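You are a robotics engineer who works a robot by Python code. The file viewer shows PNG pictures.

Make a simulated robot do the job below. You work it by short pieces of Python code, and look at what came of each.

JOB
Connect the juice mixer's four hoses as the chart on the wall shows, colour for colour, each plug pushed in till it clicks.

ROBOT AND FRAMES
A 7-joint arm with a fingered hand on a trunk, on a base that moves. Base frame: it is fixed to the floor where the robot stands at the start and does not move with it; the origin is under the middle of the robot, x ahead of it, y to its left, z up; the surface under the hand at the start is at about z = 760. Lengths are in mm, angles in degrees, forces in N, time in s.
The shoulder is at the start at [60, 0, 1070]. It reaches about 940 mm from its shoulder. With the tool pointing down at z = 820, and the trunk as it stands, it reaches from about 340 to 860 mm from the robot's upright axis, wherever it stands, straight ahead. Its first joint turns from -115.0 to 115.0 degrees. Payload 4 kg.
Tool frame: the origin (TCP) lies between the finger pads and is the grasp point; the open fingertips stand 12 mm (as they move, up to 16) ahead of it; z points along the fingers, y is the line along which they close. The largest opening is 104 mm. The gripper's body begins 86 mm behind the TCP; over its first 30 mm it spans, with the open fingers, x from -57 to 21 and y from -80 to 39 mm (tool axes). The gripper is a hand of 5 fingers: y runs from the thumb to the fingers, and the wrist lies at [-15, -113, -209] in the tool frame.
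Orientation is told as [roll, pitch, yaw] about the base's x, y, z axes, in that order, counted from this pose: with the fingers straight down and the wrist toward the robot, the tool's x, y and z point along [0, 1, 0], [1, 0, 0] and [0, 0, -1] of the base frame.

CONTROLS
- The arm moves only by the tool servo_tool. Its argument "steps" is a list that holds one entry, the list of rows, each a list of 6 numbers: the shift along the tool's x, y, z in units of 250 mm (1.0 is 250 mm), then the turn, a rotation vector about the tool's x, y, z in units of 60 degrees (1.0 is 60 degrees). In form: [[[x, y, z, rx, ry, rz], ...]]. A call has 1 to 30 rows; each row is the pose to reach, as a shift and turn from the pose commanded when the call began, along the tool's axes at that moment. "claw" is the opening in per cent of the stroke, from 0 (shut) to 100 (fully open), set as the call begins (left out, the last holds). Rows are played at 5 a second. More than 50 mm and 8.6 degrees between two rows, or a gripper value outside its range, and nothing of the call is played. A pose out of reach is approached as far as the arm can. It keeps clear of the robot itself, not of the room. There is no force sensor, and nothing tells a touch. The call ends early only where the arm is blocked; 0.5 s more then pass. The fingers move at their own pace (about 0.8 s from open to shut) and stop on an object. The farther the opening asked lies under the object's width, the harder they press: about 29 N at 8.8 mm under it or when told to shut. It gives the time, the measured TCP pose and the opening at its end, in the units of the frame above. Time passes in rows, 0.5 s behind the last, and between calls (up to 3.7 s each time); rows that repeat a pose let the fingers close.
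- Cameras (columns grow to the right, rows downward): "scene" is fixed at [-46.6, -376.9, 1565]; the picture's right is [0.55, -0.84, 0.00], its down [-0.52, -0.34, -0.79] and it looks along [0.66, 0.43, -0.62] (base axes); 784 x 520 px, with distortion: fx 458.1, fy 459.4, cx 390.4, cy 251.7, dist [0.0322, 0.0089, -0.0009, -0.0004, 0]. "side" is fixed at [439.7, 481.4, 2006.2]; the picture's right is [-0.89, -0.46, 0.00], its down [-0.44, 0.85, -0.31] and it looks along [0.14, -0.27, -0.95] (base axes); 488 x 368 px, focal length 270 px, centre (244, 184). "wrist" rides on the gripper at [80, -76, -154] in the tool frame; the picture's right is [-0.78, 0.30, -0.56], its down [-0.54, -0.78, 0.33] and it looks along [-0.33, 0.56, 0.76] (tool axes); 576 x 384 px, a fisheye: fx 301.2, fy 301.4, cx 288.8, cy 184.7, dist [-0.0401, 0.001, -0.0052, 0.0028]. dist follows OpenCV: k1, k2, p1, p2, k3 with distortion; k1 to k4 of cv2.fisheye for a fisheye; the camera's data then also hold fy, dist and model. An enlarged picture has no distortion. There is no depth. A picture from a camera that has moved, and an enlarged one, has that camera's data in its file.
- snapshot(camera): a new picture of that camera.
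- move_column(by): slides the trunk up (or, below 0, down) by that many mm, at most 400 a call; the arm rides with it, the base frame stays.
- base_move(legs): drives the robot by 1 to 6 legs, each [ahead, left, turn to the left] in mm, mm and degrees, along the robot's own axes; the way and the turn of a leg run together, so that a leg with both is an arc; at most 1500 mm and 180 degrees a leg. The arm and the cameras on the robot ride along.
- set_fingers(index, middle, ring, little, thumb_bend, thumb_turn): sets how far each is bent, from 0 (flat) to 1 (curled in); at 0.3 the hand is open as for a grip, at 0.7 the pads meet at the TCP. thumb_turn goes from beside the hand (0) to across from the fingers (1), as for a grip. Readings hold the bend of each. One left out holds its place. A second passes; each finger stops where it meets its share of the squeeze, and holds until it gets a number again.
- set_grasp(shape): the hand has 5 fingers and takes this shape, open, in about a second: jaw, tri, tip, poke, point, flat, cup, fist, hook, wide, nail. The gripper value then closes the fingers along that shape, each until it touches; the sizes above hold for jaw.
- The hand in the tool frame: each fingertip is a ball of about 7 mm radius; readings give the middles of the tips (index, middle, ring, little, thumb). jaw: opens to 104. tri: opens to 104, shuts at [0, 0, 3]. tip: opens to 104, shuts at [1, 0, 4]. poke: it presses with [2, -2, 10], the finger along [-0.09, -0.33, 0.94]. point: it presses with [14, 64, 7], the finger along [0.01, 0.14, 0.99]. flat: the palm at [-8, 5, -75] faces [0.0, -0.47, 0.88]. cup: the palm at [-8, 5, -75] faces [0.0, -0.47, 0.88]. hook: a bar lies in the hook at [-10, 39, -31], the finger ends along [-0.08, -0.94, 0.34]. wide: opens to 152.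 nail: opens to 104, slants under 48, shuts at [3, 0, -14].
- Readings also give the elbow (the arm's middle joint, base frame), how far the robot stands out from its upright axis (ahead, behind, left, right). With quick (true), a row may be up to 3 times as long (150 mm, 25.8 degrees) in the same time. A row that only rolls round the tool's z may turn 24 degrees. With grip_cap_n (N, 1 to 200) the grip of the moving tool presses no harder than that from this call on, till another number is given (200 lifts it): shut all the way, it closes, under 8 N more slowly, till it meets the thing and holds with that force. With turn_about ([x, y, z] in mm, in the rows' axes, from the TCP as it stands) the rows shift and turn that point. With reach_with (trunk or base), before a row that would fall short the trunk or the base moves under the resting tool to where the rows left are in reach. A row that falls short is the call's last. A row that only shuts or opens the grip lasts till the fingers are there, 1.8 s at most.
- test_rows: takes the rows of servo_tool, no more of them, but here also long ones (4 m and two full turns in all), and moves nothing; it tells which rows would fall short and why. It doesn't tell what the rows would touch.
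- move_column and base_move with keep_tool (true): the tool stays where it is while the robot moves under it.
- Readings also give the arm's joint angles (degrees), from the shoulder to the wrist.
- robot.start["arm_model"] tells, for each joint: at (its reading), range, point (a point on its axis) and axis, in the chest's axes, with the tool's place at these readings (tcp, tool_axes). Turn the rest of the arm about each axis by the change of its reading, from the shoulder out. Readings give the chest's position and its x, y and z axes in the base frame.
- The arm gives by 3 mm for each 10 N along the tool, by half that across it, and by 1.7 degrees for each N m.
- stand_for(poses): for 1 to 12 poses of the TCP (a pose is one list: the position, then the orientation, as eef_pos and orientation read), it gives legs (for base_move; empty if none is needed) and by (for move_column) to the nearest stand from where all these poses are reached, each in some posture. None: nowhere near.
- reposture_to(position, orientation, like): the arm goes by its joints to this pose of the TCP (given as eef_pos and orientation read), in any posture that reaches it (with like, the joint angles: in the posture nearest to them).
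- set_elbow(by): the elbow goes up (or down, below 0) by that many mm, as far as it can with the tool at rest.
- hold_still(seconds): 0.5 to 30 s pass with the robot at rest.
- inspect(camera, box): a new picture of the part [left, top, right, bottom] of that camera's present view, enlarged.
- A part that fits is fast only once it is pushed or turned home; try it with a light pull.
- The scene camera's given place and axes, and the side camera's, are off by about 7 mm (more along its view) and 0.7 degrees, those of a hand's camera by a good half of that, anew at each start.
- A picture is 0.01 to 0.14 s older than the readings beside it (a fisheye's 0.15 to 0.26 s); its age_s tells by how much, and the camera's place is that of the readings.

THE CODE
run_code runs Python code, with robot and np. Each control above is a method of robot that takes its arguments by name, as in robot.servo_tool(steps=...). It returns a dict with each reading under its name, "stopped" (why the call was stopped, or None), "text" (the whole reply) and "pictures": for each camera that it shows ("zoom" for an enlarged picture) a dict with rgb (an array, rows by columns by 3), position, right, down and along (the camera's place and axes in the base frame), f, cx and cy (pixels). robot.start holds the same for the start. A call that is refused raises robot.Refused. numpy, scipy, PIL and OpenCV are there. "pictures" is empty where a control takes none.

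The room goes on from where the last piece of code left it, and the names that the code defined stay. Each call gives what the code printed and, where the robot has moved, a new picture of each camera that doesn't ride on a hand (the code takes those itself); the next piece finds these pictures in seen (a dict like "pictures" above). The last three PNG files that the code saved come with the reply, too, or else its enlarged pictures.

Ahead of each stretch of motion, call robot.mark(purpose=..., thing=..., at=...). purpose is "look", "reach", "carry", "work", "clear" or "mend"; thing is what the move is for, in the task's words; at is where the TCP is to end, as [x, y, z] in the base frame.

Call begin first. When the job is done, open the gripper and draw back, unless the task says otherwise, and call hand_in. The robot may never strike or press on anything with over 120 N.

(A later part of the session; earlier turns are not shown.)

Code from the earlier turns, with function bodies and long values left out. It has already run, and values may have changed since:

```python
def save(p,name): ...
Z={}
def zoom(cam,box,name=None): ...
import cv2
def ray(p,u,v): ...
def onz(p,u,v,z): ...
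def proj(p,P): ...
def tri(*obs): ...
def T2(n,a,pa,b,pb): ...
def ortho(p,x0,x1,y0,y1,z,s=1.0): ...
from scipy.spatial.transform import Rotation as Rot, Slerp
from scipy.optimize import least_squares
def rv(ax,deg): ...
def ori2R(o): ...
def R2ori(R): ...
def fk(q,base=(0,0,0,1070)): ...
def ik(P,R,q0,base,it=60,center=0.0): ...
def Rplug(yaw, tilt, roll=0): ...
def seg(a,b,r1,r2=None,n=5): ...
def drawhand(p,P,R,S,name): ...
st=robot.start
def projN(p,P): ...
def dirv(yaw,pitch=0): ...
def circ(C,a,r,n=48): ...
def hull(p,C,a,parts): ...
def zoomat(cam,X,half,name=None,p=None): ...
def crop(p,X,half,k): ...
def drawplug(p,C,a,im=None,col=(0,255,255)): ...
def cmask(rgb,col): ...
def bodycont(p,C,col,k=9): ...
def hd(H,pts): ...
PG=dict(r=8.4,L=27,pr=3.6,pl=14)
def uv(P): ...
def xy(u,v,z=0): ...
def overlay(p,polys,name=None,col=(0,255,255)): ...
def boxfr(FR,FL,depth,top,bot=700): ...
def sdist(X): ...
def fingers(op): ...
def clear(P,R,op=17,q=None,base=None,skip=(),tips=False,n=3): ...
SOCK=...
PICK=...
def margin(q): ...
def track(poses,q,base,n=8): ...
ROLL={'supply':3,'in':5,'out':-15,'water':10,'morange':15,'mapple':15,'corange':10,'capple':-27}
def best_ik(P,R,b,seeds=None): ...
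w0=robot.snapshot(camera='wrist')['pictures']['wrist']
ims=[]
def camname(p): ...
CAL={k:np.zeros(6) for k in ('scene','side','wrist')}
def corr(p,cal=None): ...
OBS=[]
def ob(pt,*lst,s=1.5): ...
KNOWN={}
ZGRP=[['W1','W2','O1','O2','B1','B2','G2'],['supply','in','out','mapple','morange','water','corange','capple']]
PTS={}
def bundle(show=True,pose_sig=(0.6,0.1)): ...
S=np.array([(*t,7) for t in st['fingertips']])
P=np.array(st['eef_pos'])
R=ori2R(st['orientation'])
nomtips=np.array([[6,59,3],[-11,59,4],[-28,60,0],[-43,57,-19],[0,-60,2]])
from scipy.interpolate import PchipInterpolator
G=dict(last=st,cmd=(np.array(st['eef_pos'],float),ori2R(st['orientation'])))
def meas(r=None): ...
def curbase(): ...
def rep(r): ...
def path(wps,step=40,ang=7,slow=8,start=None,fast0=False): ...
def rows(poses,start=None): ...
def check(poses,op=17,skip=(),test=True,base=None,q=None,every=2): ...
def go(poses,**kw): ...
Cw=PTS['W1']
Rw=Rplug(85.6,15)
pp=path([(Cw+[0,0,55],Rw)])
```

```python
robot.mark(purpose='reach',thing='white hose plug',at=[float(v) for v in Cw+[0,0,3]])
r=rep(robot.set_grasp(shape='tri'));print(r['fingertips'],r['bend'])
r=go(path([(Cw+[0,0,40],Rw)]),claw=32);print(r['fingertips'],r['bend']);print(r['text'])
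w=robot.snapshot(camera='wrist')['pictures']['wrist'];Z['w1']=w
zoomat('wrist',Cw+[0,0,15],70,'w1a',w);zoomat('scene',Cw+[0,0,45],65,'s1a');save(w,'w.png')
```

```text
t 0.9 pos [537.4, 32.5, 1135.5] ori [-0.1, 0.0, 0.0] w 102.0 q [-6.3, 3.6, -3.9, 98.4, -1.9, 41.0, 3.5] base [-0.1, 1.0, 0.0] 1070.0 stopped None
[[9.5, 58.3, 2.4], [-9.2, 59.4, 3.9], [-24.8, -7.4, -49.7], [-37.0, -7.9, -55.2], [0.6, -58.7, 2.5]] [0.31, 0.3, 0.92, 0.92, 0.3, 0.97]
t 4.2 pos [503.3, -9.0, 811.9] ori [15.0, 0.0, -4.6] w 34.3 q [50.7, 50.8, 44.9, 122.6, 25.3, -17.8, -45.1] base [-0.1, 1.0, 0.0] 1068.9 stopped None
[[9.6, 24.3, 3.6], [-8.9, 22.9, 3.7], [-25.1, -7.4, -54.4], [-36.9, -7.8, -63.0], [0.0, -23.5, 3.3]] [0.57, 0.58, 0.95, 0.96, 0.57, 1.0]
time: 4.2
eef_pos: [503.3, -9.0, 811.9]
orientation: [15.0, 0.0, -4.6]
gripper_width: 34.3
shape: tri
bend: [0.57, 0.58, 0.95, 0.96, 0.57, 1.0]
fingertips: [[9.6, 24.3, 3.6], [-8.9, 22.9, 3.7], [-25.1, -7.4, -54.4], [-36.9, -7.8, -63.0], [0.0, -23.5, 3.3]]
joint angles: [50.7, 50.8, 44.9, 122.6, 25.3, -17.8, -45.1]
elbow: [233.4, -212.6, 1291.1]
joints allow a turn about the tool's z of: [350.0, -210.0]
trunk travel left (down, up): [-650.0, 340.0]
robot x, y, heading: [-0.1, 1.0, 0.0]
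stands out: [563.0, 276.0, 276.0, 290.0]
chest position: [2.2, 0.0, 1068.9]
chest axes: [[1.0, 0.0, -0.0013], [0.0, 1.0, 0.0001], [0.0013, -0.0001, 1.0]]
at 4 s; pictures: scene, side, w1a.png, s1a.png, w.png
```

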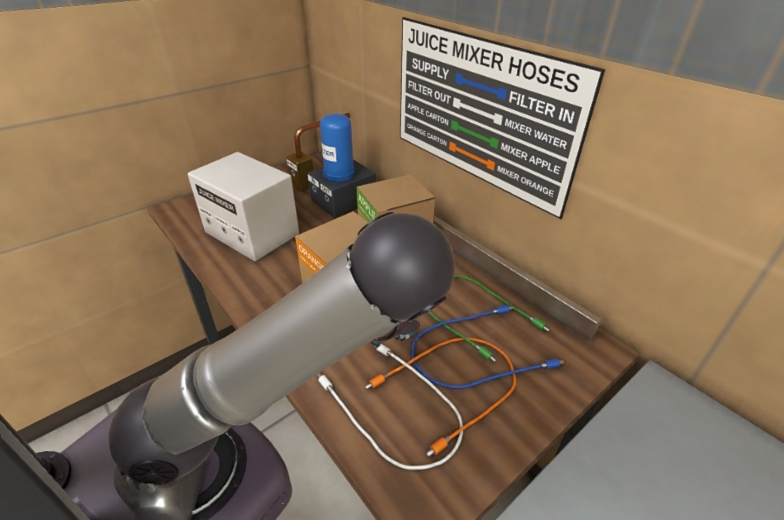

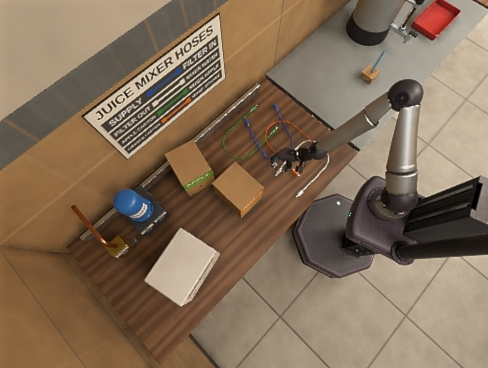

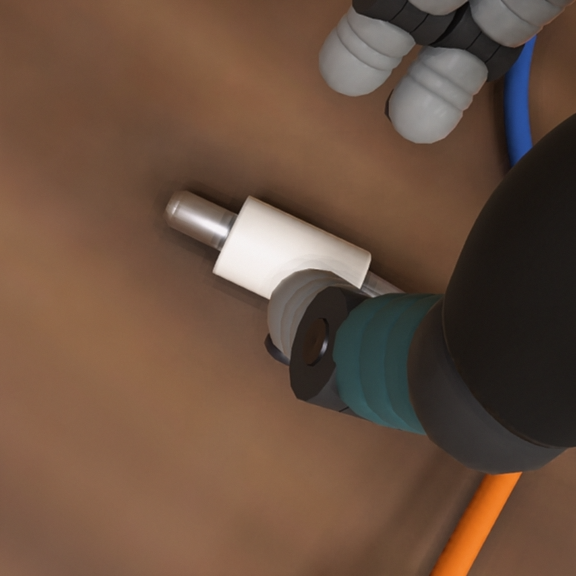

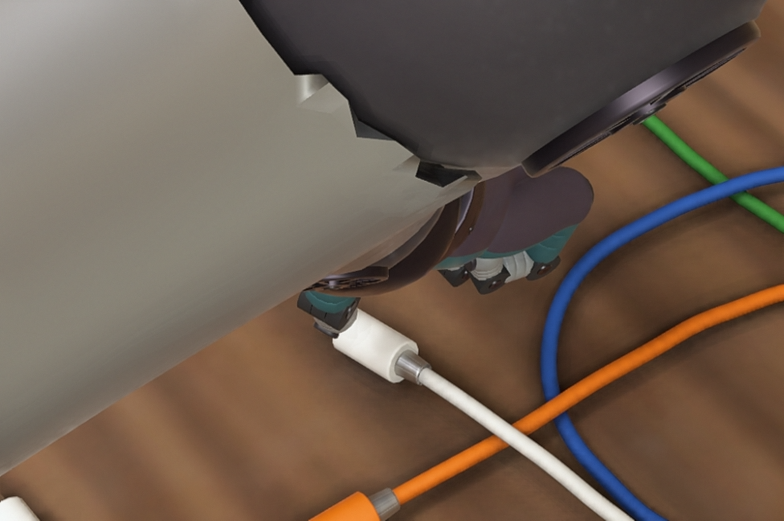

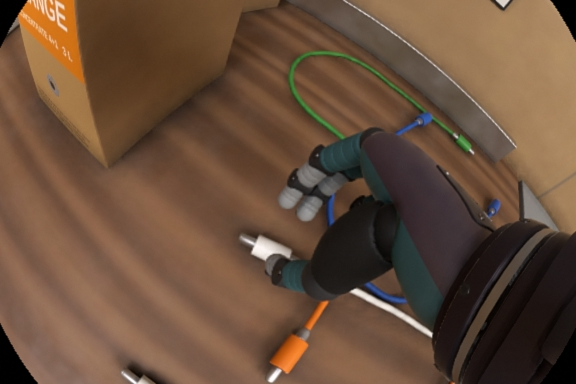

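```python
def markpts(n,pts,im=None):
    im=Z[n]['rgb'].copy() if im is None else im
    for X in pts:
        c=proj(corr(Z[n]),X);cv2.drawMarker(im,(int(round(c[0])),int(round(c[1]))),(255,0,255),cv2.MARKER_CROSS,12,1);print(n,c)
    return im
def tile(ims,name='a.png',nc=2):
    H=max(i.shape[0] for i in ims);W=max(i.shape[1] for i in ims)
    ims=[np.pad(i,((0,H-i.shape[0]),(0,W-i.shape[1]),(0,0))) for i in ims]
    while len(ims)%nc: ims.append(np.zeros_like(ims[0]))
    save(np.vstack([np.hstack(ims[i:i+nc]) for i in range(0,len(ims),nc)]),name)
zoomat('wrist',PTS['O1'],48,'w1b',w);zoomat('wrist',PTS['corange'],48,'w1c',w);zoomat('wrist',(PTS['G2']+PTS['B1'])/2,48,'w1d',w)
P,R=meas();T=np.array(G['last']['fingertips'])
im=drawplug(corr(Z['w1a']),PTS['W1'],dirv(85.6));im=markpts('w1a',[P+R@T[i] for i in (0,1,4)]+[PTS['W1']],im)
im2=markpts('w1b',[PTS['O1']],drawplug(corr(Z['w1b']),PTS['O1'],dirv(159)))
im3=markpts('w1c',[PTS['corange']])
im4=markpts('w1d',[PTS['G2'],PTS['B1']],drawplug(corr(Z['w1d']),PTS['G2'],dirv(-107),drawplug(corr(Z['w1d']),PTS['B1'],dirv(-41))))
tile([im,im2,im3,im4])
print(R.T@(w['position']-P), R.T@w['along']*100)
```

```text
w1a [358.4  68.7]
w1a [431.5 125.1]
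w1a [318.5 333.9]
w1a [288.8 268.4]
w1b [308.2 286.9]
w1c [389.7 335.1]
w1d [332.2 355.1]
w1d [127.4 260.4]
[  81.1  -74.7 -153.7] [-33.3  55.7  76.1]
at 4 s; pictures: w1c.png, w1d.png, a.png
```

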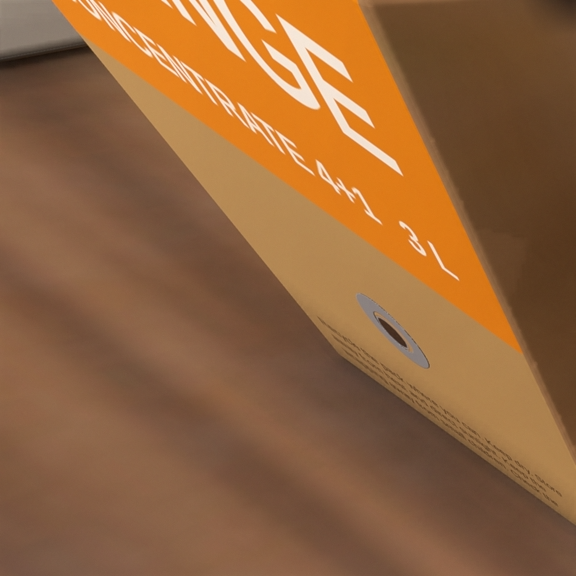

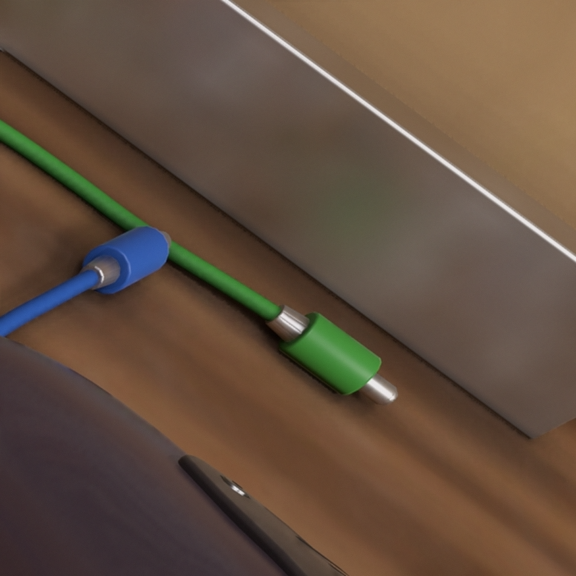

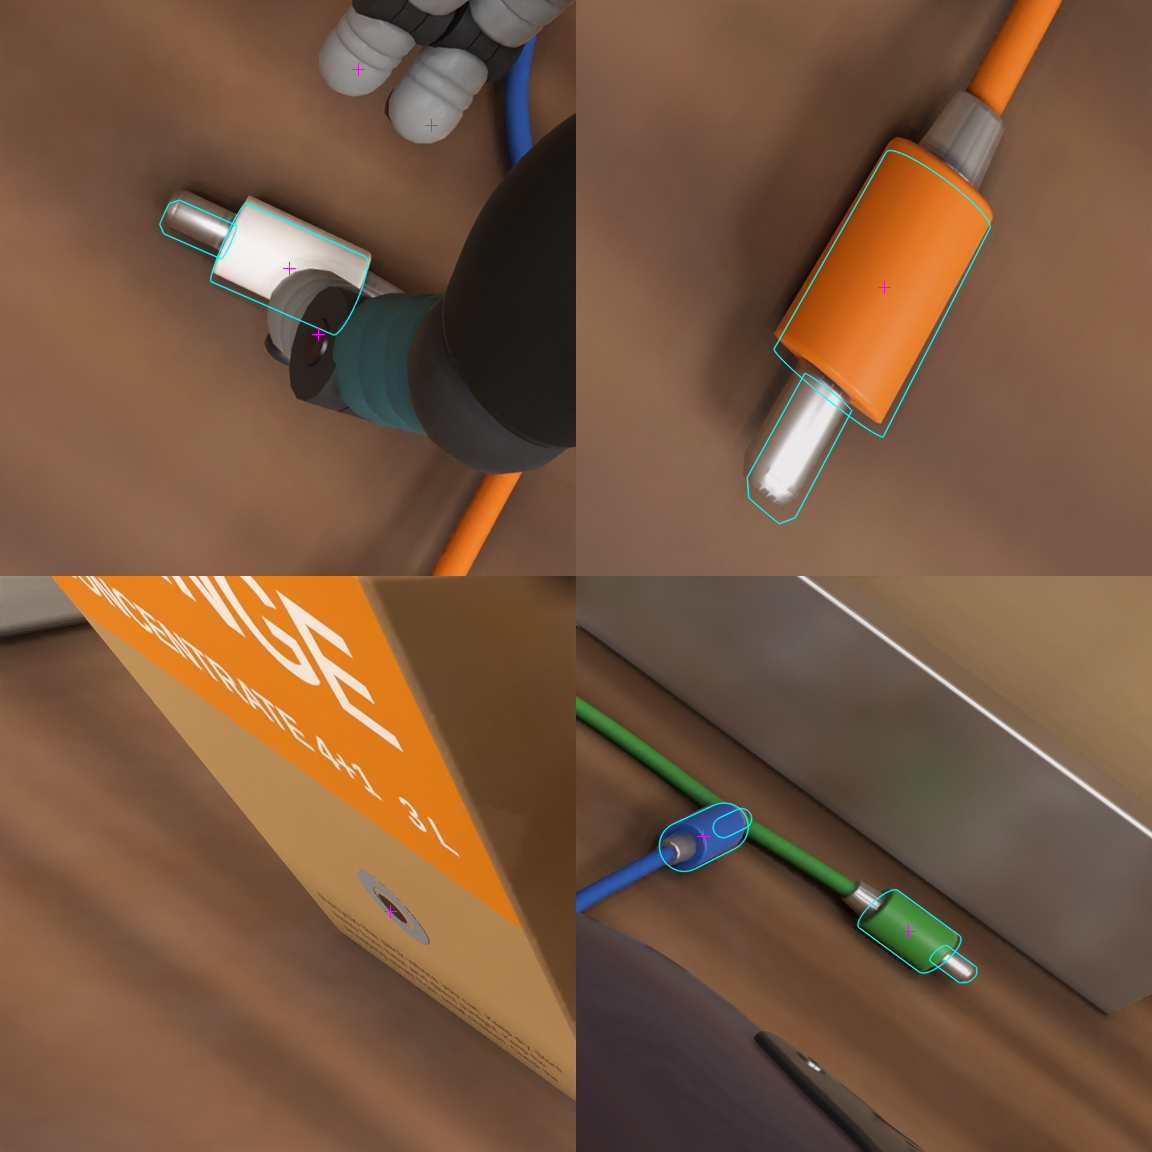

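```python
ob('W1','w1a',(291,262),s=2);ob('O1','w1b',(308,275),s=2);ob('corange','w1c',(393,331));ob('G2','w1d',(331,354));ob('B1','w1d',(126,259))
CAMT=np.array([80,-75.5,-154.])
def camR(p):
    A=np.stack([p['right'],p['down'],p['along']],1);U,_,Vt=np.linalg.svd(A);return U@Vt
RC=Rot.from_matrix([ori2R(st['orientation']).T@camR(w0),R.T@camR(w)]).mean().as_matrix()
def tcpc(p):
    Rr=camR(p)@RC.T;return p['position']-Rr@CAMT,Rr
Pc,Rc=tcpc(w);print(Pc,R2ori(Rc))
KNOWN['f1i']=(Pc+Rc@[9.5,23.8,3.7],1.0);KNOWN['f1m']=(Pc+Rc@[-9,23.4,3.8],1.0)
ob('f1i','w1a',(352,63),s=3);ob('f1m','w1a',(421,110),s=3)
P0c,R0c=tcpc(w0)
for i,n in [(0,'f0i'),(1,'f0m'),(2,'f0r'),(4,'f0t')]: KNOWN[n]=(P0c+R0c@((nomtips[i]+np.array(st['fingertips'][i]))/2),1.2)
bundle()
for n in ('f1i','f1m','W1'):print(n,Rc.T@(PTS[n]-Pc))
```

```text
[504.3  -7.8 811.8] [15.1 -0.  -4.6]
scene [ 2.53  1.48 -0.51  0.15  0.23 -0.22]
side [-0.44 -3.25  2.8  -0.05 -0.03  0.04]
wrist [ -2.26   1.   -12.    -0.24   0.19  -0.1 ]
B1 [ 765.9 -178.2  770. ] +- [1.5 1.3 1.5]
B2 [ 671.6 -328.   770.2] +- [1.9 1.6 1.6]
G2 [ 768.9 -266.8  770.3] +- [1.8 1.5 1.5]
O1 [428.4 -41.5 770. ] +- [0.9 0.8 1.5]
O2 [ 375.4 -215.   770.1] +- [1.3 1.3 1.6]
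W1 [503.4  -7.7 770.6] +- [0.9 0.8 1.5]
W2 [366.5  45.2 769.9] +- [1.  1.  1.6]
apBL [965.8 207.6 929.6] +- [3.3 1.9 3.4]
apBR [894.2  91.  930.1] +- [2.3 1.5 1.9]
apFL [822.8 295.7 930.3] +- [2.5 1.7 3. ]
apFR [752.  179.2 930.1] +- [1.9 1.3 1.9]
corange [539.5 214.2 820.4] +- [1.2 1.2 1.6]
f0i [ 596.5   37.2 1132.4] +- [0.8 0.7 0.8]
f0m [ 597.8   20.6 1131.5] +- [0.8 0.7 0.8]
f0r [ 597.8    3.6 1135.5] +- [0.8 0.7 0.8]
f0t [ 478.4   30.7 1133.4] +- [0.7 0.7 0.8]
f1i [528.8  -0.1 810.9] +- [0.8 0.7 0.9]
f1m [527.4 -16.9 806. ] +- [0.8 0.7 0.9]
in [887.4 516.1 820.6] +- [2.5 2.1 1.8]
mapple [571.1 504.  820.5] +- [1.9 1.9 1.8]
morange [575.6 574.8 820.7] +- [2.1 2.2 1.8]
orBL [719.8 230.9 927.5] +- [2.2 1.4 3.5]
orBR [679.8  98.8 929.5] +- [1.6 1.1 1.8]
orFL [560.1 277.8 930.1] +- [1.4 1.3 1.8]
orFR [519.9 147.5 928.8] +- [1.2 1.  1.7]
out [866.  447.8 820.6] +- [2.3 1.9 1.8]
supply [927.4 643.3 820.6] +- [2.8 2.5 1.8]
big []
f1i [ 9.  23.8  3.4]
f1m [-8.6 23.8  3.8]
W1 [-10.7  -0.8  39.9]
at 4 s; pictures: none, as the robot has not moved
```

```python
def wsnap():
    return robot.snapshot(camera='wrist')['pictures']['wrist']
def tocmd(Pt,Rt,w=None):
    """commanded pose that brings the camera-measured TCP to (Pt,Rt)"""
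    Pc,Rc=tcpc(w or wsnap());P0,R0_=G['cmd']
    return P0+(Pt-Pc),Rt@Rc.T@R0_
a=dirv(85.6);Pt=PTS['W1']-4.2*a;Pt[2]=774.0
go(path([tocmd(Pt,Rplug(85.6,15),w)],step=20,slow=4))
w=wsnap();Pc,Rc=tcpc(w);print(Pc,R2ori(Rc),G['last']['fingertips'])
zoomat('wrist',Pc+a*5,60,'w2a',w)
tile([markpts('w2a',[Pc+Rc@[9.2,23.8,3.6],Pc+Rc@[-8.8,23.8,3.8]],drawplug(corr(Z['w2a']),PTS['W1'],a)),zoomat('scene',Pc,50,'s2a')['rgb']])
```

```text
t 5.7 pos [501.8, -12.4, 773.4] ori [14.9, -0.1, -4.6] w 34.2 q [51.9, 58.9, 44.3, 121.2, 20.8, -22.1, -46.9] base [-0.1, 1.0, 0.0] 1068.4 stopped None
[503.1 -13.1 774.3] [15.  -0.  -4.5] [[9.6, 24.3, 3.6], [-9.0, 23.3, 2.7], [-25.1, -7.4, -54.4], [-36.9, -7.8, -63.0], [0.0, -23.5, 3.3]]
w2a [321.6 105.4]
w2a [409.1 164.4]
at 6 s; pictures: scene, side, w2a.png, s2a.png, a.png
```

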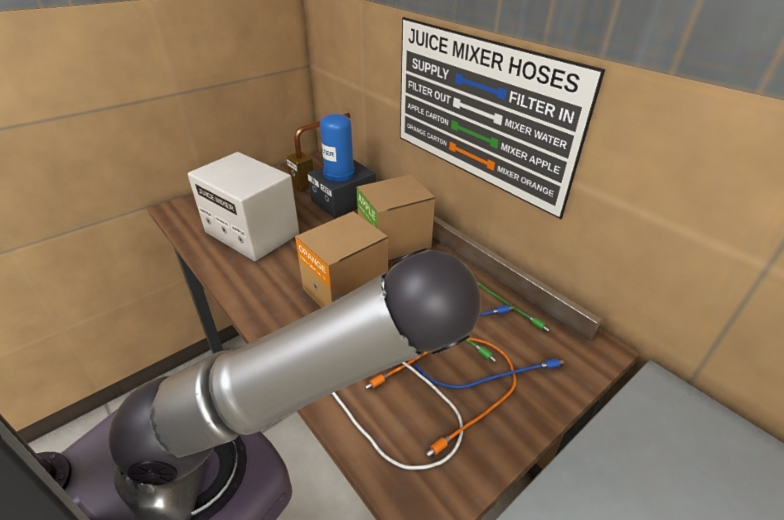

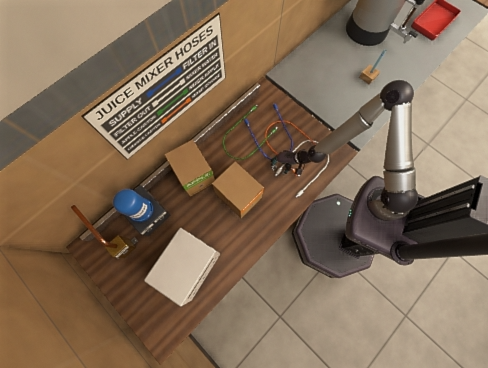

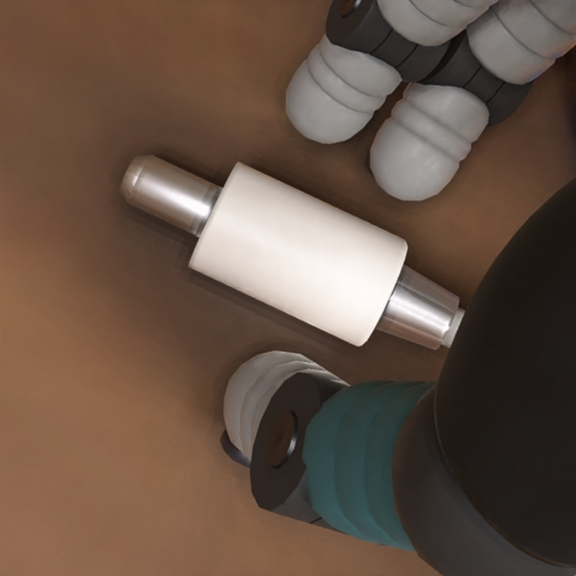

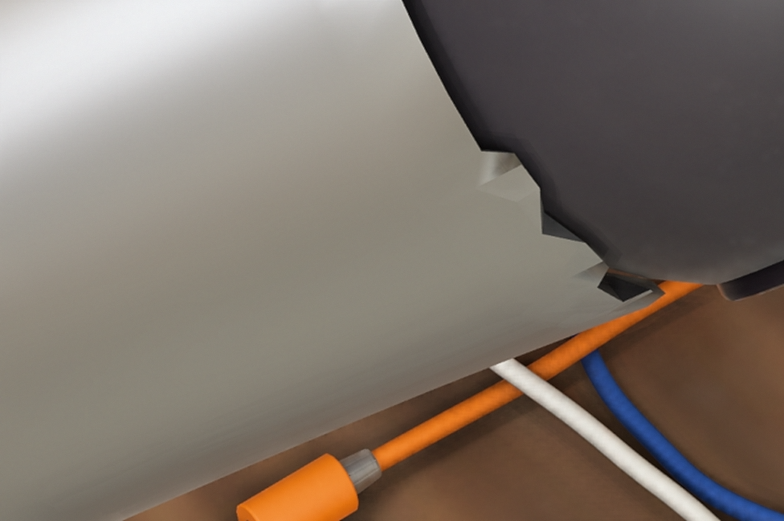

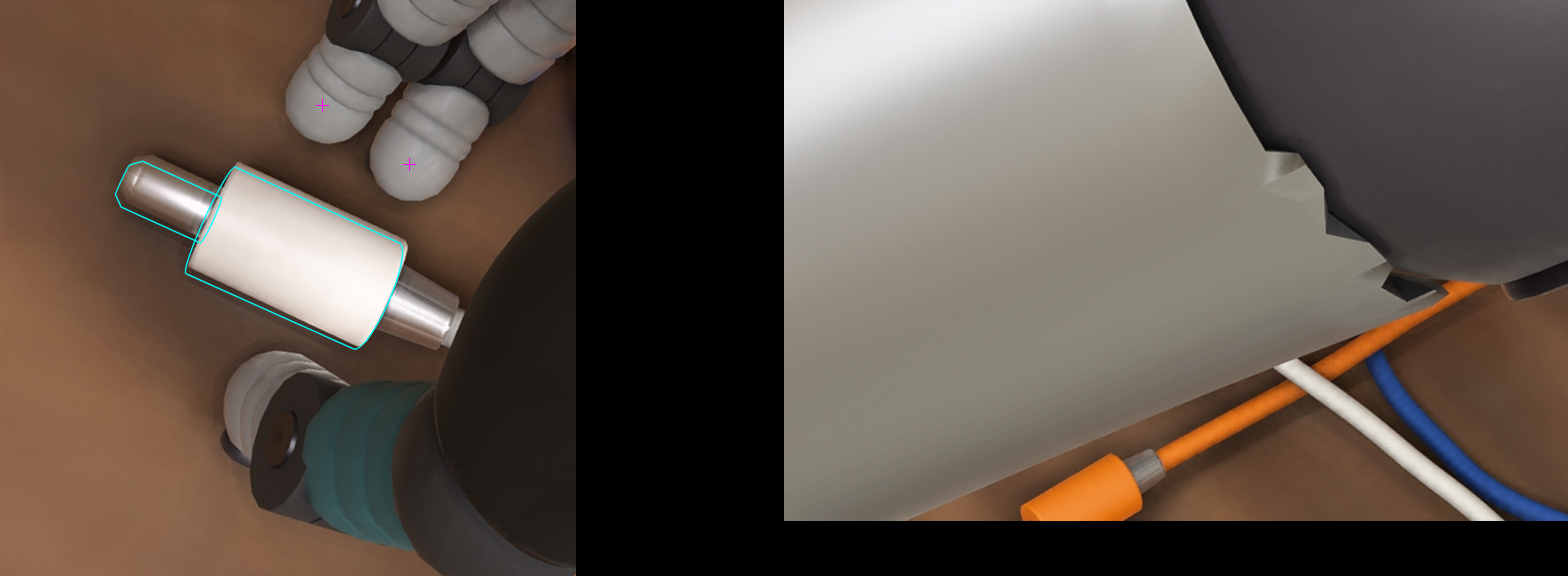

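```python
from scipy.ndimage import map_coordinates, gaussian_filter
def parts_():
    h=PG['L']/2;r=PG['r'];pr=PG['pr'];pl=PG['pl']
    return [[(-h,r-0.4),(-h+0.5,r),(h-0.5,r),(h,r-0.4)],[(h,pr),(h+pl-2.2,pr),(h+pl-0.7,pr-0.7),(h+pl,pr-1.8)]]
def edges(p,H,rng,excl=None,n=90,thr=6):
    H=H[:,0].astype(float);Hc=np.vstack([H,H[:1]]);s=np.r_[0,np.cumsum(np.linalg.norm(np.diff(Hc,axis=0),axis=1))]
    g=lambda t:np.stack([np.interp(t%s[-1],s,Hc[:,0]),np.interp(t%s[-1],s,Hc[:,1])],1)
    t=np.linspace(0,s[-1],n,endpoint=False);X=g(t);T=g(t+2)-g(t-2);T/=np.linalg.norm(T,axis=1)[:,None];N=np.stack([T[:,1],-T[:,0]],1)
    if 'sm' not in p:p['sm']=gaussian_filter(p['rgb'].astype(float),(1,1,0))
    d=np.arange(-rng,rng+.01,0.5);out=[]
    for x,nn in zip(X,N):
        if excl is not None and cv2.pointPolygonTest(excl,(float(x[0]),float(x[1])),True)>-3:continue
        L=x+np.outer(d,nn);pr=np.stack([map_coordinates(p['sm'][...,c],[L[:,1],L[:,0]],order=1,mode='nearest') for c in range(3)],1)
        gm=np.linalg.norm(np.gradient(pr,0.5,axis=0),axis=1);i=np.argmax(gm*np.exp(-0.5*(d/rng)**2))
        if gm[i]>thr and 0<i<len(d)-1:out.append(L[i])
    return np.array(out).reshape(-1,2)
def fitplug(pics,C0,a0,prior=None,rngs=(12,7,4,3),free=False,name='a.png',quiet=False):
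    """pics: corrected pictures. prior(C,a)->residuals"""
    a0=np.array(a0,float);e1=np.cross(a0,[0,0,1]);e1/=np.linalg.norm(e1);e2=np.cross(e1,a0)
    def un(x):
        a=a0+(e1*x[3]+e2*x[4])/57.3;return np.array(C0)+x[:3],a/np.linalg.norm(a)
    x=np.zeros(5+(3 if free else 0));PG0=dict(PG)
    def setpg(x):
        if free:PG.update(r=PG0['r']+x[5],L=PG0['L']+x[6],pl=PG0['pl']+x[7])
    for rng in rngs:
        C,a=un(x);setpg(x);E=[]
        for p in pics:
            Hb,Hp=[hull(p,C,a,q) for q in parts_()];k=p['f']/((C-p['position'])@p['along'])
            rr=max(2,rng*min(1,k/6))
            E.append((edges(p,Hb,rr,Hp),edges(p,Hp,rr,Hb,40,4)))
        def f(x):
            C,a=un(x);setpg(x);r=[]
            for p,Ep in zip(pics,E):
                for q,e in zip(parts_(),Ep):
                    if len(e):r+=list(hd(hull(p,C,a,q),e)/1.0)
            return np.array(r)
        pri=lambda x:np.r_[x/10,(prior(*un(x)) if prior else [])]
        for it in range(6):
            r=f(x);W=1/np.sqrt(1+(r/(0.25*rng+0.3))**2)/2.5
            F=lambda x:np.r_[f(x)*W,pri(x)]
            J=np.stack([(F(x+d)-F(x-d))/0.1 for d in np.eye(len(x))*0.05],1);x=x-np.linalg.lstsq(J,F(x),rcond=None)[0]
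    C,a=un(x);setpg(x)
    if free:print(PG)
    ims=[]
    for p,Ep in zip(pics,E):
        im=drawplug(p,C,a)
        for e in np.vstack(Ep):cv2.circle(im,(int(round(e[0])),int(round(e[1]))),1,(255,0,0),-1)
        ims.append(im)
    if name:tile(ims,name,min(2,len(ims)))
    if not quiet:print('C',C,'yaw %.1f pitch %.1f'%(np.degrees(np.arctan2(a[1],a[0])),np.degrees(np.arcsin(a[2]))),'rms %.2f'%np.median(abs(f(x))),'sd',np.sqrt(np.diag(np.linalg.inv(J.T@J))))
    return C,a
C,a1=fitplug([corr(Z['w2a'])],PTS['W1'],a,prior=lambda C,a:[(C[2]-770)/0.3,a[2]/0.02],free=True)
print(Rc.T@(C-Pc),(C-Pc)@a)
```

```text
{'r': np.float64(8.480163356463308), 'L': np.float64(27.090256163125154), 'pr': 3.6, 'pl': np.float64(14.173523468385772)}
C [504.6  -8.1 770. ] yaw 84.5 pitch -0.4 rms 0.50 sd [0.1 0.1 0.3 0.6 1.1 0.1 0.2 0.2]
[3.8 1.  5.4] 5.052636962502278
at 6 s; pictures: a.png
```

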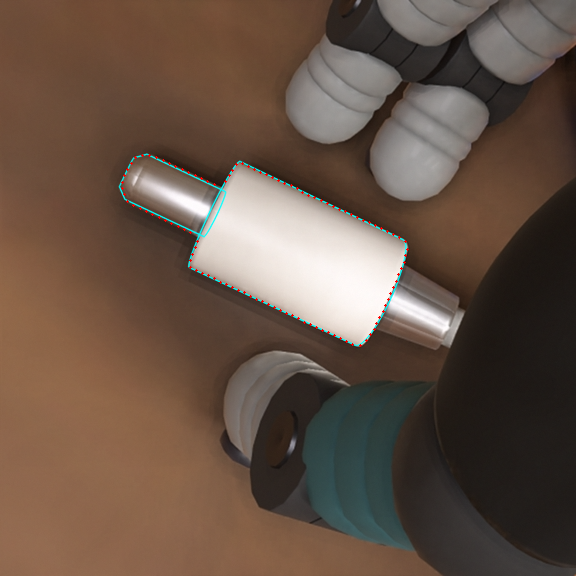

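```python
PG.update(r=8.48,L=27.1,pl=14.2)
P0,R0_=G['cmd']
go([(P0+a*1.1+Rc[:,1]*0.7+[0,0,-0.3],R0_)])
r=go([G['cmd']]*2,claw=0);print(r['fingertips'],r['bend'])
def inhand(w=None,name='a.png',c0=(3,0,4.5),a0=None,extra=()):
    w=w or wsnap();Pc,Rc=tcpc(w);a0=rv([0,1,0],-15)@[1,0,0] if a0 is None else a0
    C0=Pc+Rc@np.array(c0);z=zoomat('wrist',C0+Rc@a0*5,48,None,w);Z['ih']=z
    C,a=fitplug([corr(z)]+list(extra),C0,Rc@a0,prior=lambda C,a:[(Rc[:,1]@(C-Pc))/1.0],name=name)
    c=Rc.T@(C-Pc);at=Rc.T@a
    print('in hand c',c,'tilt %.1f yaw %.1f'%(np.degrees(np.arctan2(at[2],at[0])),np.degrees(np.arcsin(at[1]))),'tip',c+at*(PG['L']/2+PG['pl']))
    return c,at
c,at=inhand()
```

```text
t 6.0 pos [501.9, -12.5, 773.6] ori [14.9, -0.1, -4.6] w 34.2 q [51.9, 58.9, 44.3, 121.2, 20.8, -22.1, -46.9] base [-0.1, 1.0, 0.0] 1068.4 stopped None
t 7.9 pos [502.8, -10.3, 774.8] ori [15.0, 0.0, -4.6] w 9.2 q [51.6, 58.8, 44.3, 121.2, 21.1, -22.1, -46.7] base [-0.1, 1.0, 0.0] 1068.4 stopped None
[[4.0, 8.8, 2.5], [-5.8, 10.1, 3.1], [-24.6, -6.8, -60.3], [-35.9, -7.7, -65.7], [-0.6, -16.3, 3.8]] [0.69, 0.69, 0.98, 0.99, 0.64, 1.0]
C [502.2  -7.6 771.8] yaw 86.3 pitch -4.6 rms 0.47 sd [0.3 0.2 0.7 0.5 1. ]
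in hand c [ 2.4 -0.   3.7] tilt 19.6 yaw -0.8 tip [28.6 -0.4 13. ]
at 8 s; pictures: scene, side, a.png
```

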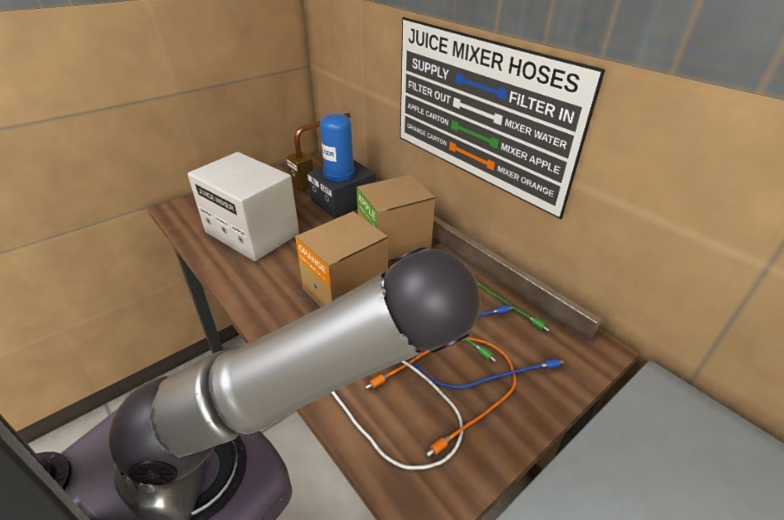

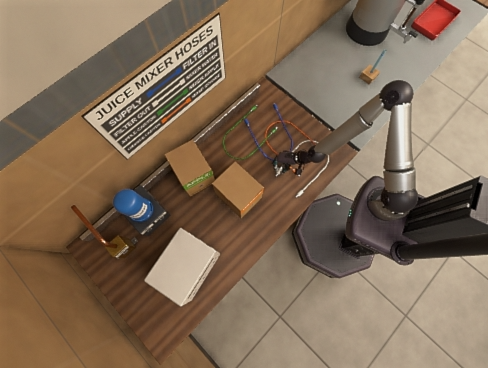

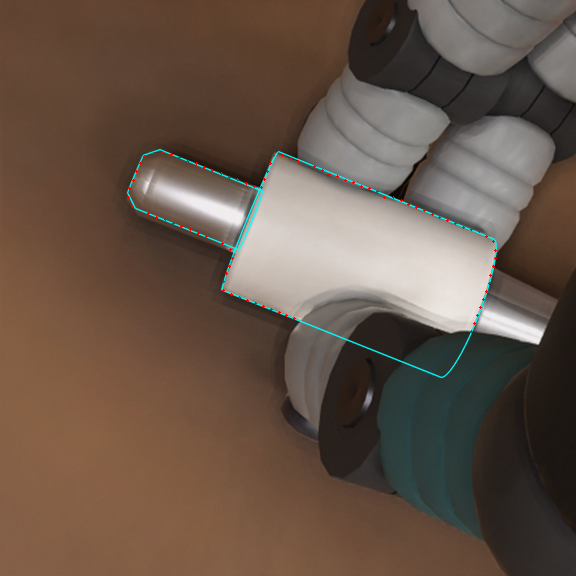

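```python
w=wsnap();Pc,Rc=tcpc(w);print(Pc)
C,a1=fitplug([corr(Z['ih'])],Pc+Rc@c,Rc@at,name=None);print(Rc.T@(C-Pc),Rc.T@a1*57.3)
T=np.array(G['last']['fingertips'])
im=markpts('ih',[Pc+Rc@T[i] for i in (0,1,4)],drawplug(corr(Z['ih']),C,a1))
tile([im,zoomat('side',Pc,40,'x')['rgb']])
```

```text
[502.  -10.9 774.7]
C [502.1  -7.6 771.9] yaw 87.1 pitch -5.0 rms 0.79 sd [0.4 0.2 0.8 0.6 1. ]
[ 2.5 -0.1  3.5] [53.8 -1.6 19.6]
ih [376.6 189.8]
ih [440.4 222. ]
ih [334.5 404.5]
at 8 s; pictures: x.png, a.png
```

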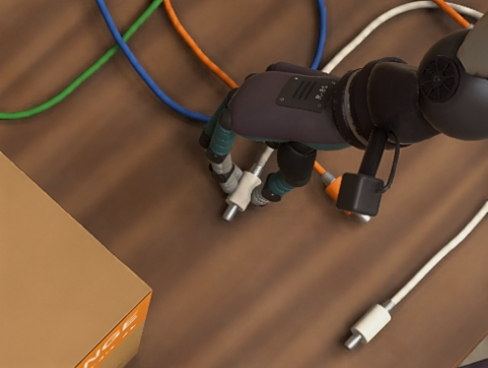

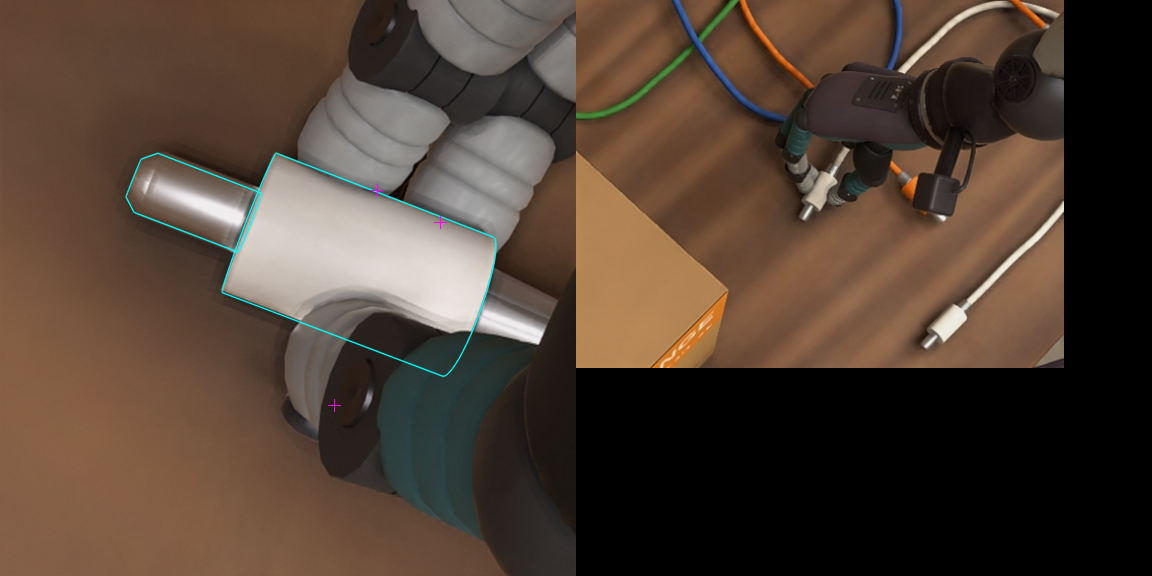

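```python
def Rp(yawt,tilt=19.6,roll=0,pitch=0):
    """yawt in table coordinates"""
    y=yawt-17.5
    return rv(dirv(y-90),pitch)@Rplug(y,tilt,roll)
print(uv(G['cmd'][0]),Rp(0,0,0,30)[:,0])
P0,R0_=G['cmd']
lift=path([(P0+[0,0,45],R0_),(xy(450,150,1000),Rp(75,19.6,0,10)),(xy(400,190,1230),Rp(20,19.6,0,20))])
q=check(lift,skip=('table',),every=3)
print('--- after column +180 and drive')
b2=(*xy(0,560)[:2],0,1250)
s2=(xy(400,750,1410),Rp(20,19.6,0,20))
print(fk(q,b2)[0],s2[0])
for k in ('out','in','supply','capple','water','morange','mapple','corange'):
  for bb in [(*xy(0,560)[:2],0,1250),(*xy(60,560)[:2],0,1250),(*xy(60,400)[:2],0,1250)]:
    S,yaw=SOCK[k];R=Rplug(yaw,19,ROLL[k]);P=np.array(S)-dirv(yaw)*17;qq=best_ik(P,R,bb)
    print(k,uv(bb),None if qq is None else (qq.round(),clear(P,R,17,qq,bb,n=2)))
```

```text
[481.6 141.7] [ 0.8 -0.3  0.5]
0 [502. -10. 792.] [ 51.  55.  44. 122.  23. -20. -46.] 0 ('orange', 133)
3 [493.  -5. 903.] [ 58.  33.  54. 129.  38. -13. -35.] 0 ('orange', 146)
6 [ 472.   10. 1015.] [ 68.  -4.  62. 133.  67.   6. -24.] 0 ('orange', 173)
9 [ 457.   27. 1110.] [ 43. -18.  44. 128.  -7.  24.  78.] 39 ('orange', 229)
12 [ 445.   48. 1192.] [ 13. -18.  33. 115. -39.  57. 125.] 3 ('orange', 293)
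15 [ 439.   61. 1230.] [ 12. -14.  39. 106. -43.  74. 137.] 0 ('orange', 325)
16 rows; worst ('orange', 133, 0)
every row is in reach
fingertips at the last pose, as now bent (base frame): [[444.0, 51.0, 1232.0], [436.0, 50.0, 1225.0], [381.0, 64.0, 1262.0], [368.0, 65.0, 1259.0], [439.0, 76.0, 1228.0]]
--- after column +180 and drive
[ 607.1  594.  1411.6] [ 607.  595. 1410.]
out [ -0. 560.] (array([-11.,  94.,  -5.,  41., 126., -70., -26.]), [('filter', 9), ('mixer', 18)])
out [ 60. 560.] (array([-13.,  87.,  -1.,  59., 120., -67., -14.]), [('filter', 9), ('mixer', 26)])
out [ 60. 400.] (array([-26., 106.,  -7.,  14., -41.,  89., 150.]), [('filter', 9), ('mixer', 11)])
in [ -0. 560.] (array([-18.,  89., -19.,  47., -22.,  52., 146.]), [('filter', 9), ('cyl', 33)])
in [ 60. 560.] (array([-33.,  87., -35.,  64.,   1.,  43., 140.]), [('filter', 9), ('cyl', 33)])
in [ 60. 400.] (array([-32.,  99., -32.,  24.,  -1.,  72., 148.]), [('filter', 9), ('cyl', 33)])
supply [ -0. 560.] None
supply [ 60. 560.] (array([-34.,  97., -33.,  33.,  -1.,  68., 147.]), [('supply', 8), ('pipe', 36)])
supply [ 60. 400.] None
capple [ -0. 560.] (array([ 13.,  98.,  11.,  41.,  99., -81., -23.]), [('mixer', -4), ('apple', 7)])
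capple [ 60. 560.] (array([ 14.,  91.,  11.,  61.,  97., -80., -10.]), [('mixer', 7), ('apple', 7)])
capple [ 60. 400.] (array([-12.,  97.,  -7.,  44., 130., -84., -19.]), [('mixer', -1), ('apple', 7)])
water [ -0. 560.] (array([ -41.,   68.,   -3.,  111.,  -74.,   29., -145.]), [('mixer', 8), ('table', 61)])
water [ 60. 560.] (array([ -47.,   68.,    0.,  116.,  -76.,   31., -134.]), [('mixer', 8), ('table', 61)])
water [ 60. 400.] (array([-50.,  72.,   8.,  89., 130., -49.,  19.]), [('mixer', 8), ('table', 61)])
morange [ -0. 560.] (array([-54.,  75., -28., 120.,   0.,  -6., 147.]), [('mixer', 8), ('table', 58)])
morange [ 60. 560.] (array([-38.,  69.,  -4., 126.,  65., -27.,  78.]), [('mixer', 8), ('table', 58)])
morange [ 60. 400.] (array([-48.,  68.,   1., 104., 121., -32.,  29.]), [('mixer', 8), ('table', 58)])
mapple [ -0. 560.] (array([-13.,  69.,  -3., 124.,  50., -31.,  68.]), [('mixer', 7), ('table', 58)])
mapple [ 60. 560.] (array([-15.,  72.,   2., 131.,  47., -40.,  76.]), [('mixer', 7), ('table', 58)])
mapple [ 60. 400.] (array([ -47.,   67.,   -6.,  113.,  -73.,   22., -139.]), [('mixer', 7), ('table', 58)])
corange [ -0. 560.] (array([ 37.,  68.,  -4., 113.,  33., -31.,  45.]), [('orange', 9), ('table', 61)])
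corange [ 60. 560.] (array([ 46.,  69.,  -1., 121.,  24., -41.,  46.]), [('orange', 9), ('table', 61)])
corange [ 60. 400.] (array([  6.,  71.,  -3., 126.,  48., -38.,  65.]), [('orange', 9), ('table', 61)])
at 8 s; pictures: scene, side
```

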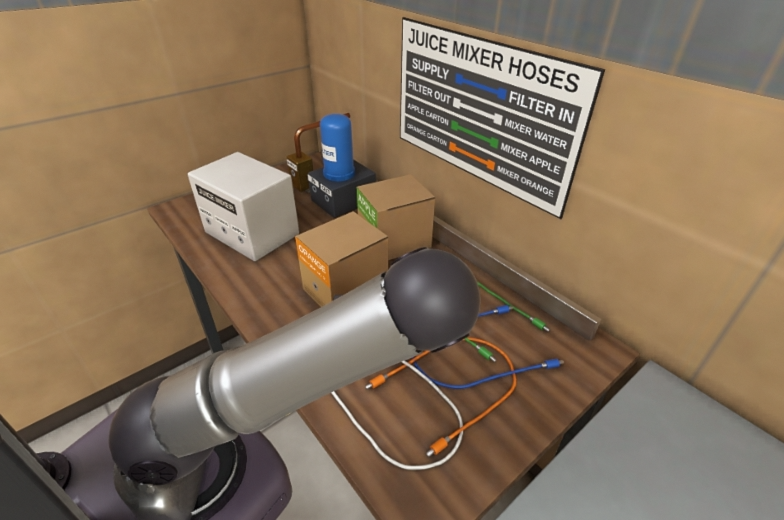

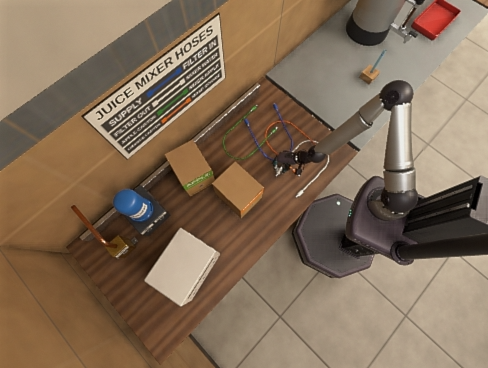

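```python
lift=path([(P0+[0,0,35],R0_),(xy(490,130,900),Rp(50,19.6,0,0)),(xy(490,120,1020),Rp(10,19.6,0,5)),(xy(480,130,1230),Rp(0,19.6,0,20))])
q=check(lift,skip=('table',),every=2)
```

```text
0 [502. -10. 792.] [ 51.  55.  44. 122.  23. -20. -46.] 0 ('orange', 132)
2 [502. -11. 832.] [ 49.  46.  46. 125.  33. -23. -41.] 0 ('orange', 137)
4 [504. -14. 855.] [ 46.  40.  46. 128.  45. -30. -34.] 0 ('orange', 138)
6 [505. -18. 873.] [ 41.  36.  47. 128.  59. -37. -29.] 0 ('orange', 141)
8 [506. -23. 895.] [ 37.  32.  48. 127.  74. -43. -27.] 0 ('orange', 137)
10 [506. -27. 927.] [ 35.  28.  50. 124.  89. -52. -25.] 0 ('orange', 137)
12 [505. -31. 966.] [ 33.  25.  52. 119. 102. -61. -24.] 0 ('orange', 149)
14 [ 504.  -33. 1014.] [ 31.  22.  54. 112. 113. -73. -22.] 0 ('orange', 175)
16 [ 501.  -31. 1091.] [ 34.  14.  58. 108. 119. -78. -23.] 0 ('orange', 224)
18 [ 499.  -26. 1167.] [ 36.   7.  60. 101. 124. -82. -27.] 0 ('orange', 283)
20 [ 497.  -21. 1218.] [ 37.   4.  61.  96. 125. -87. -30.] 0 ('orange', 326)
21 [ 497.  -20. 1230.] [ 37.   4.  61.  94. 125. -88. -30.] 0 ('orange', 336)
22 rows; worst ('orange', 132, 0)
every row is in reach
fingertips at the last pose, as now bent (base frame): [[499.0, -32.0, 1232.0], [491.0, -30.0, 1225.0], [444.0, 2.0, 1262.0], [433.0, 7.0, 1259.0], [503.0, -7.0, 1228.0]]
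at 8 s; pictures: scene, side
```

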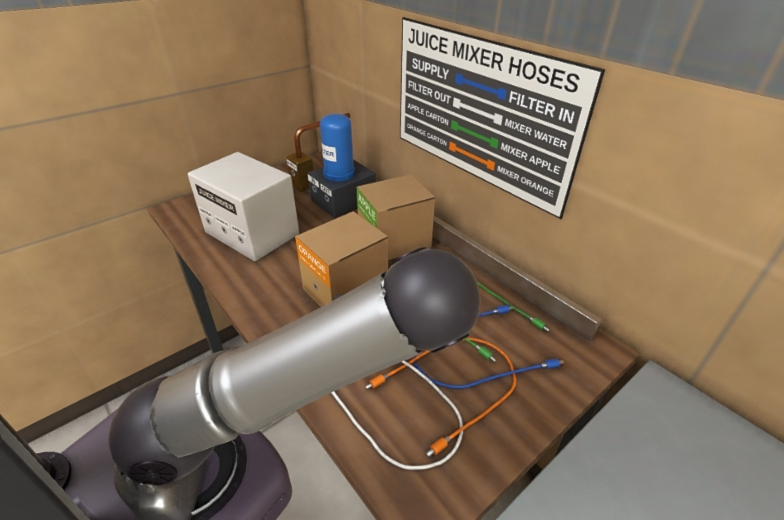

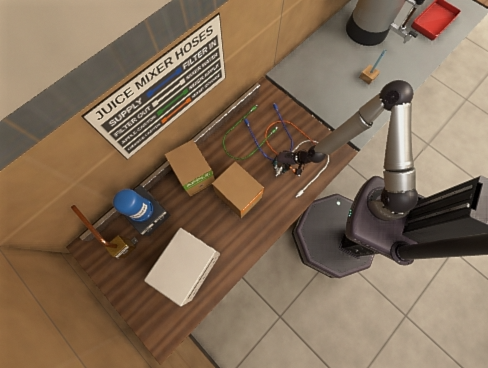

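```python
robot.mark(purpose='carry',thing='white hose to FILTER OUT',at=[float(v) for v in PTS['out']-dirv(-17.5)*40])
lift=path([(P0+[0,0,35],R0_),(xy(490,130,900),Rp(50,19.6,0,0)),(xy(490,120,1020),Rp(10,19.6,0,5)),(xy(485,125,1100),Rp(3,19.6,0,12))],slow=14)
go(lift)
c,at=inhand(name='b.png')
zoom('side',[200,80,380,215],'x');zoom('scene',[280,230,600,500],'y')
```

```text
t 12.2 pos [499.5, -28.6, 1101.0] ori [31.6, -0.1, -104.6] w 7.6 q [31.9, 13.0, 56.5, 106.6, 120.9, -80.0, -21.6] base [-0.1, 1.0, 0.0] 1069.4 stopped None
C [ 504.   -27.5 1097.4] yaw -14.6 pitch 13.9 rms 0.88 sd [0.1 0.4 0.8 0.8 1.4]
in hand c [ 2.1 -0.4  4.2] tilt 17.7 yaw 0.0 tip [28.5 -0.4 12.6]
at 13 s; pictures: scene, side, b.png, x.png, y.png
```

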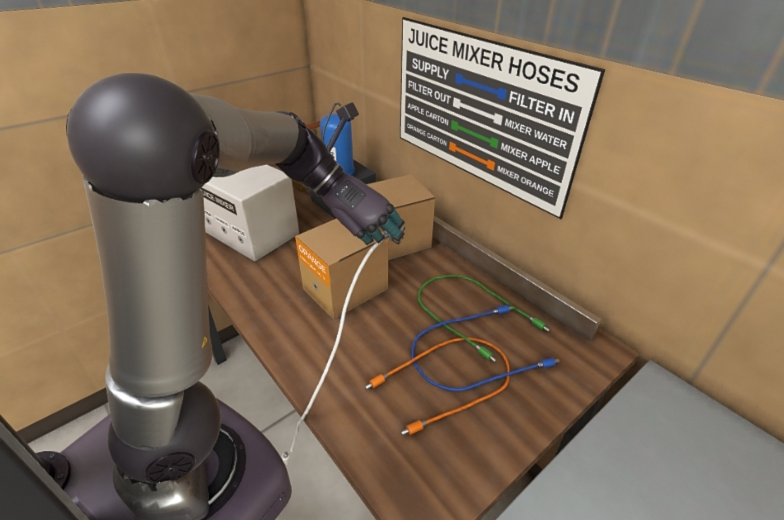

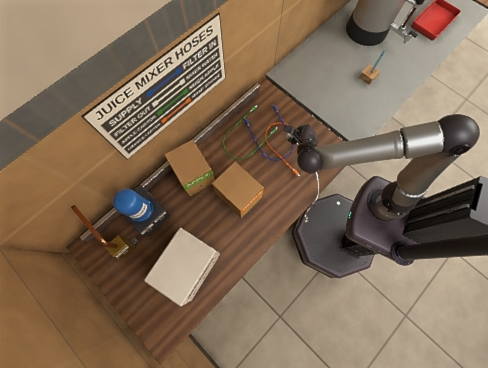

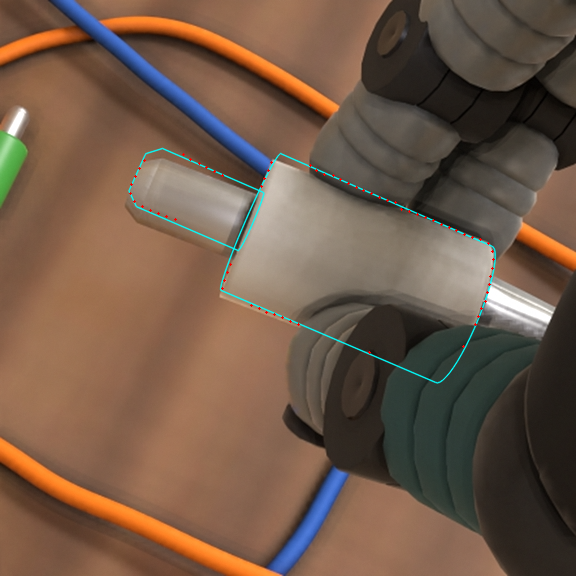

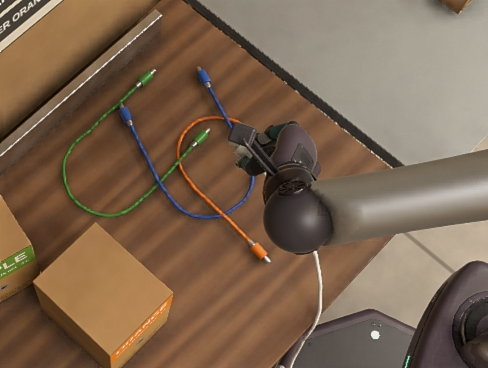

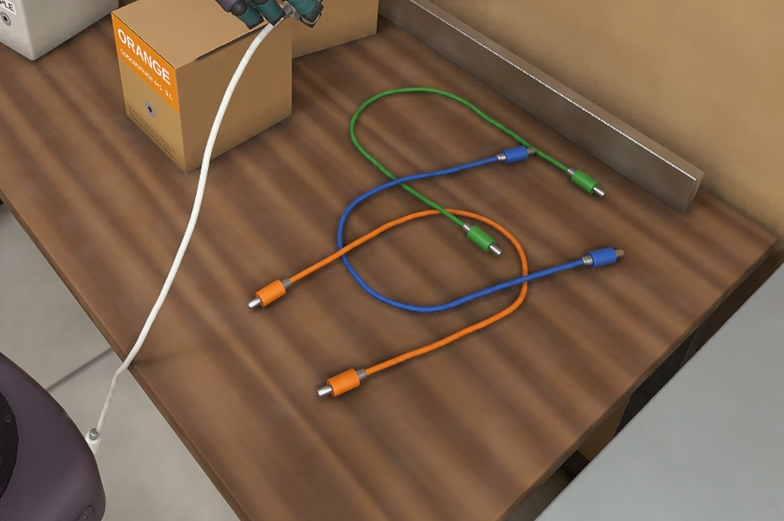

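```python
zoom('scene',[230,200,450,480],'y');zoom('side',[270,140,380,240],'x')
w=wsnap();save(w,'w.png');print(G['last']['fingertips'],G['last']['bend'])
```

```text
[[6.3, 10.4, 4.0], [-7.4, 10.6, 3.3], [-25.8, -4.9, -65.3], [-36.8, -5.2, -71.6], [-1.4, -14.8, 3.0]] [0.68, 0.68, 1.0, 1.0, 0.64, 1.0]
at 18 s; pictures: y.png, x.png, w.png
```

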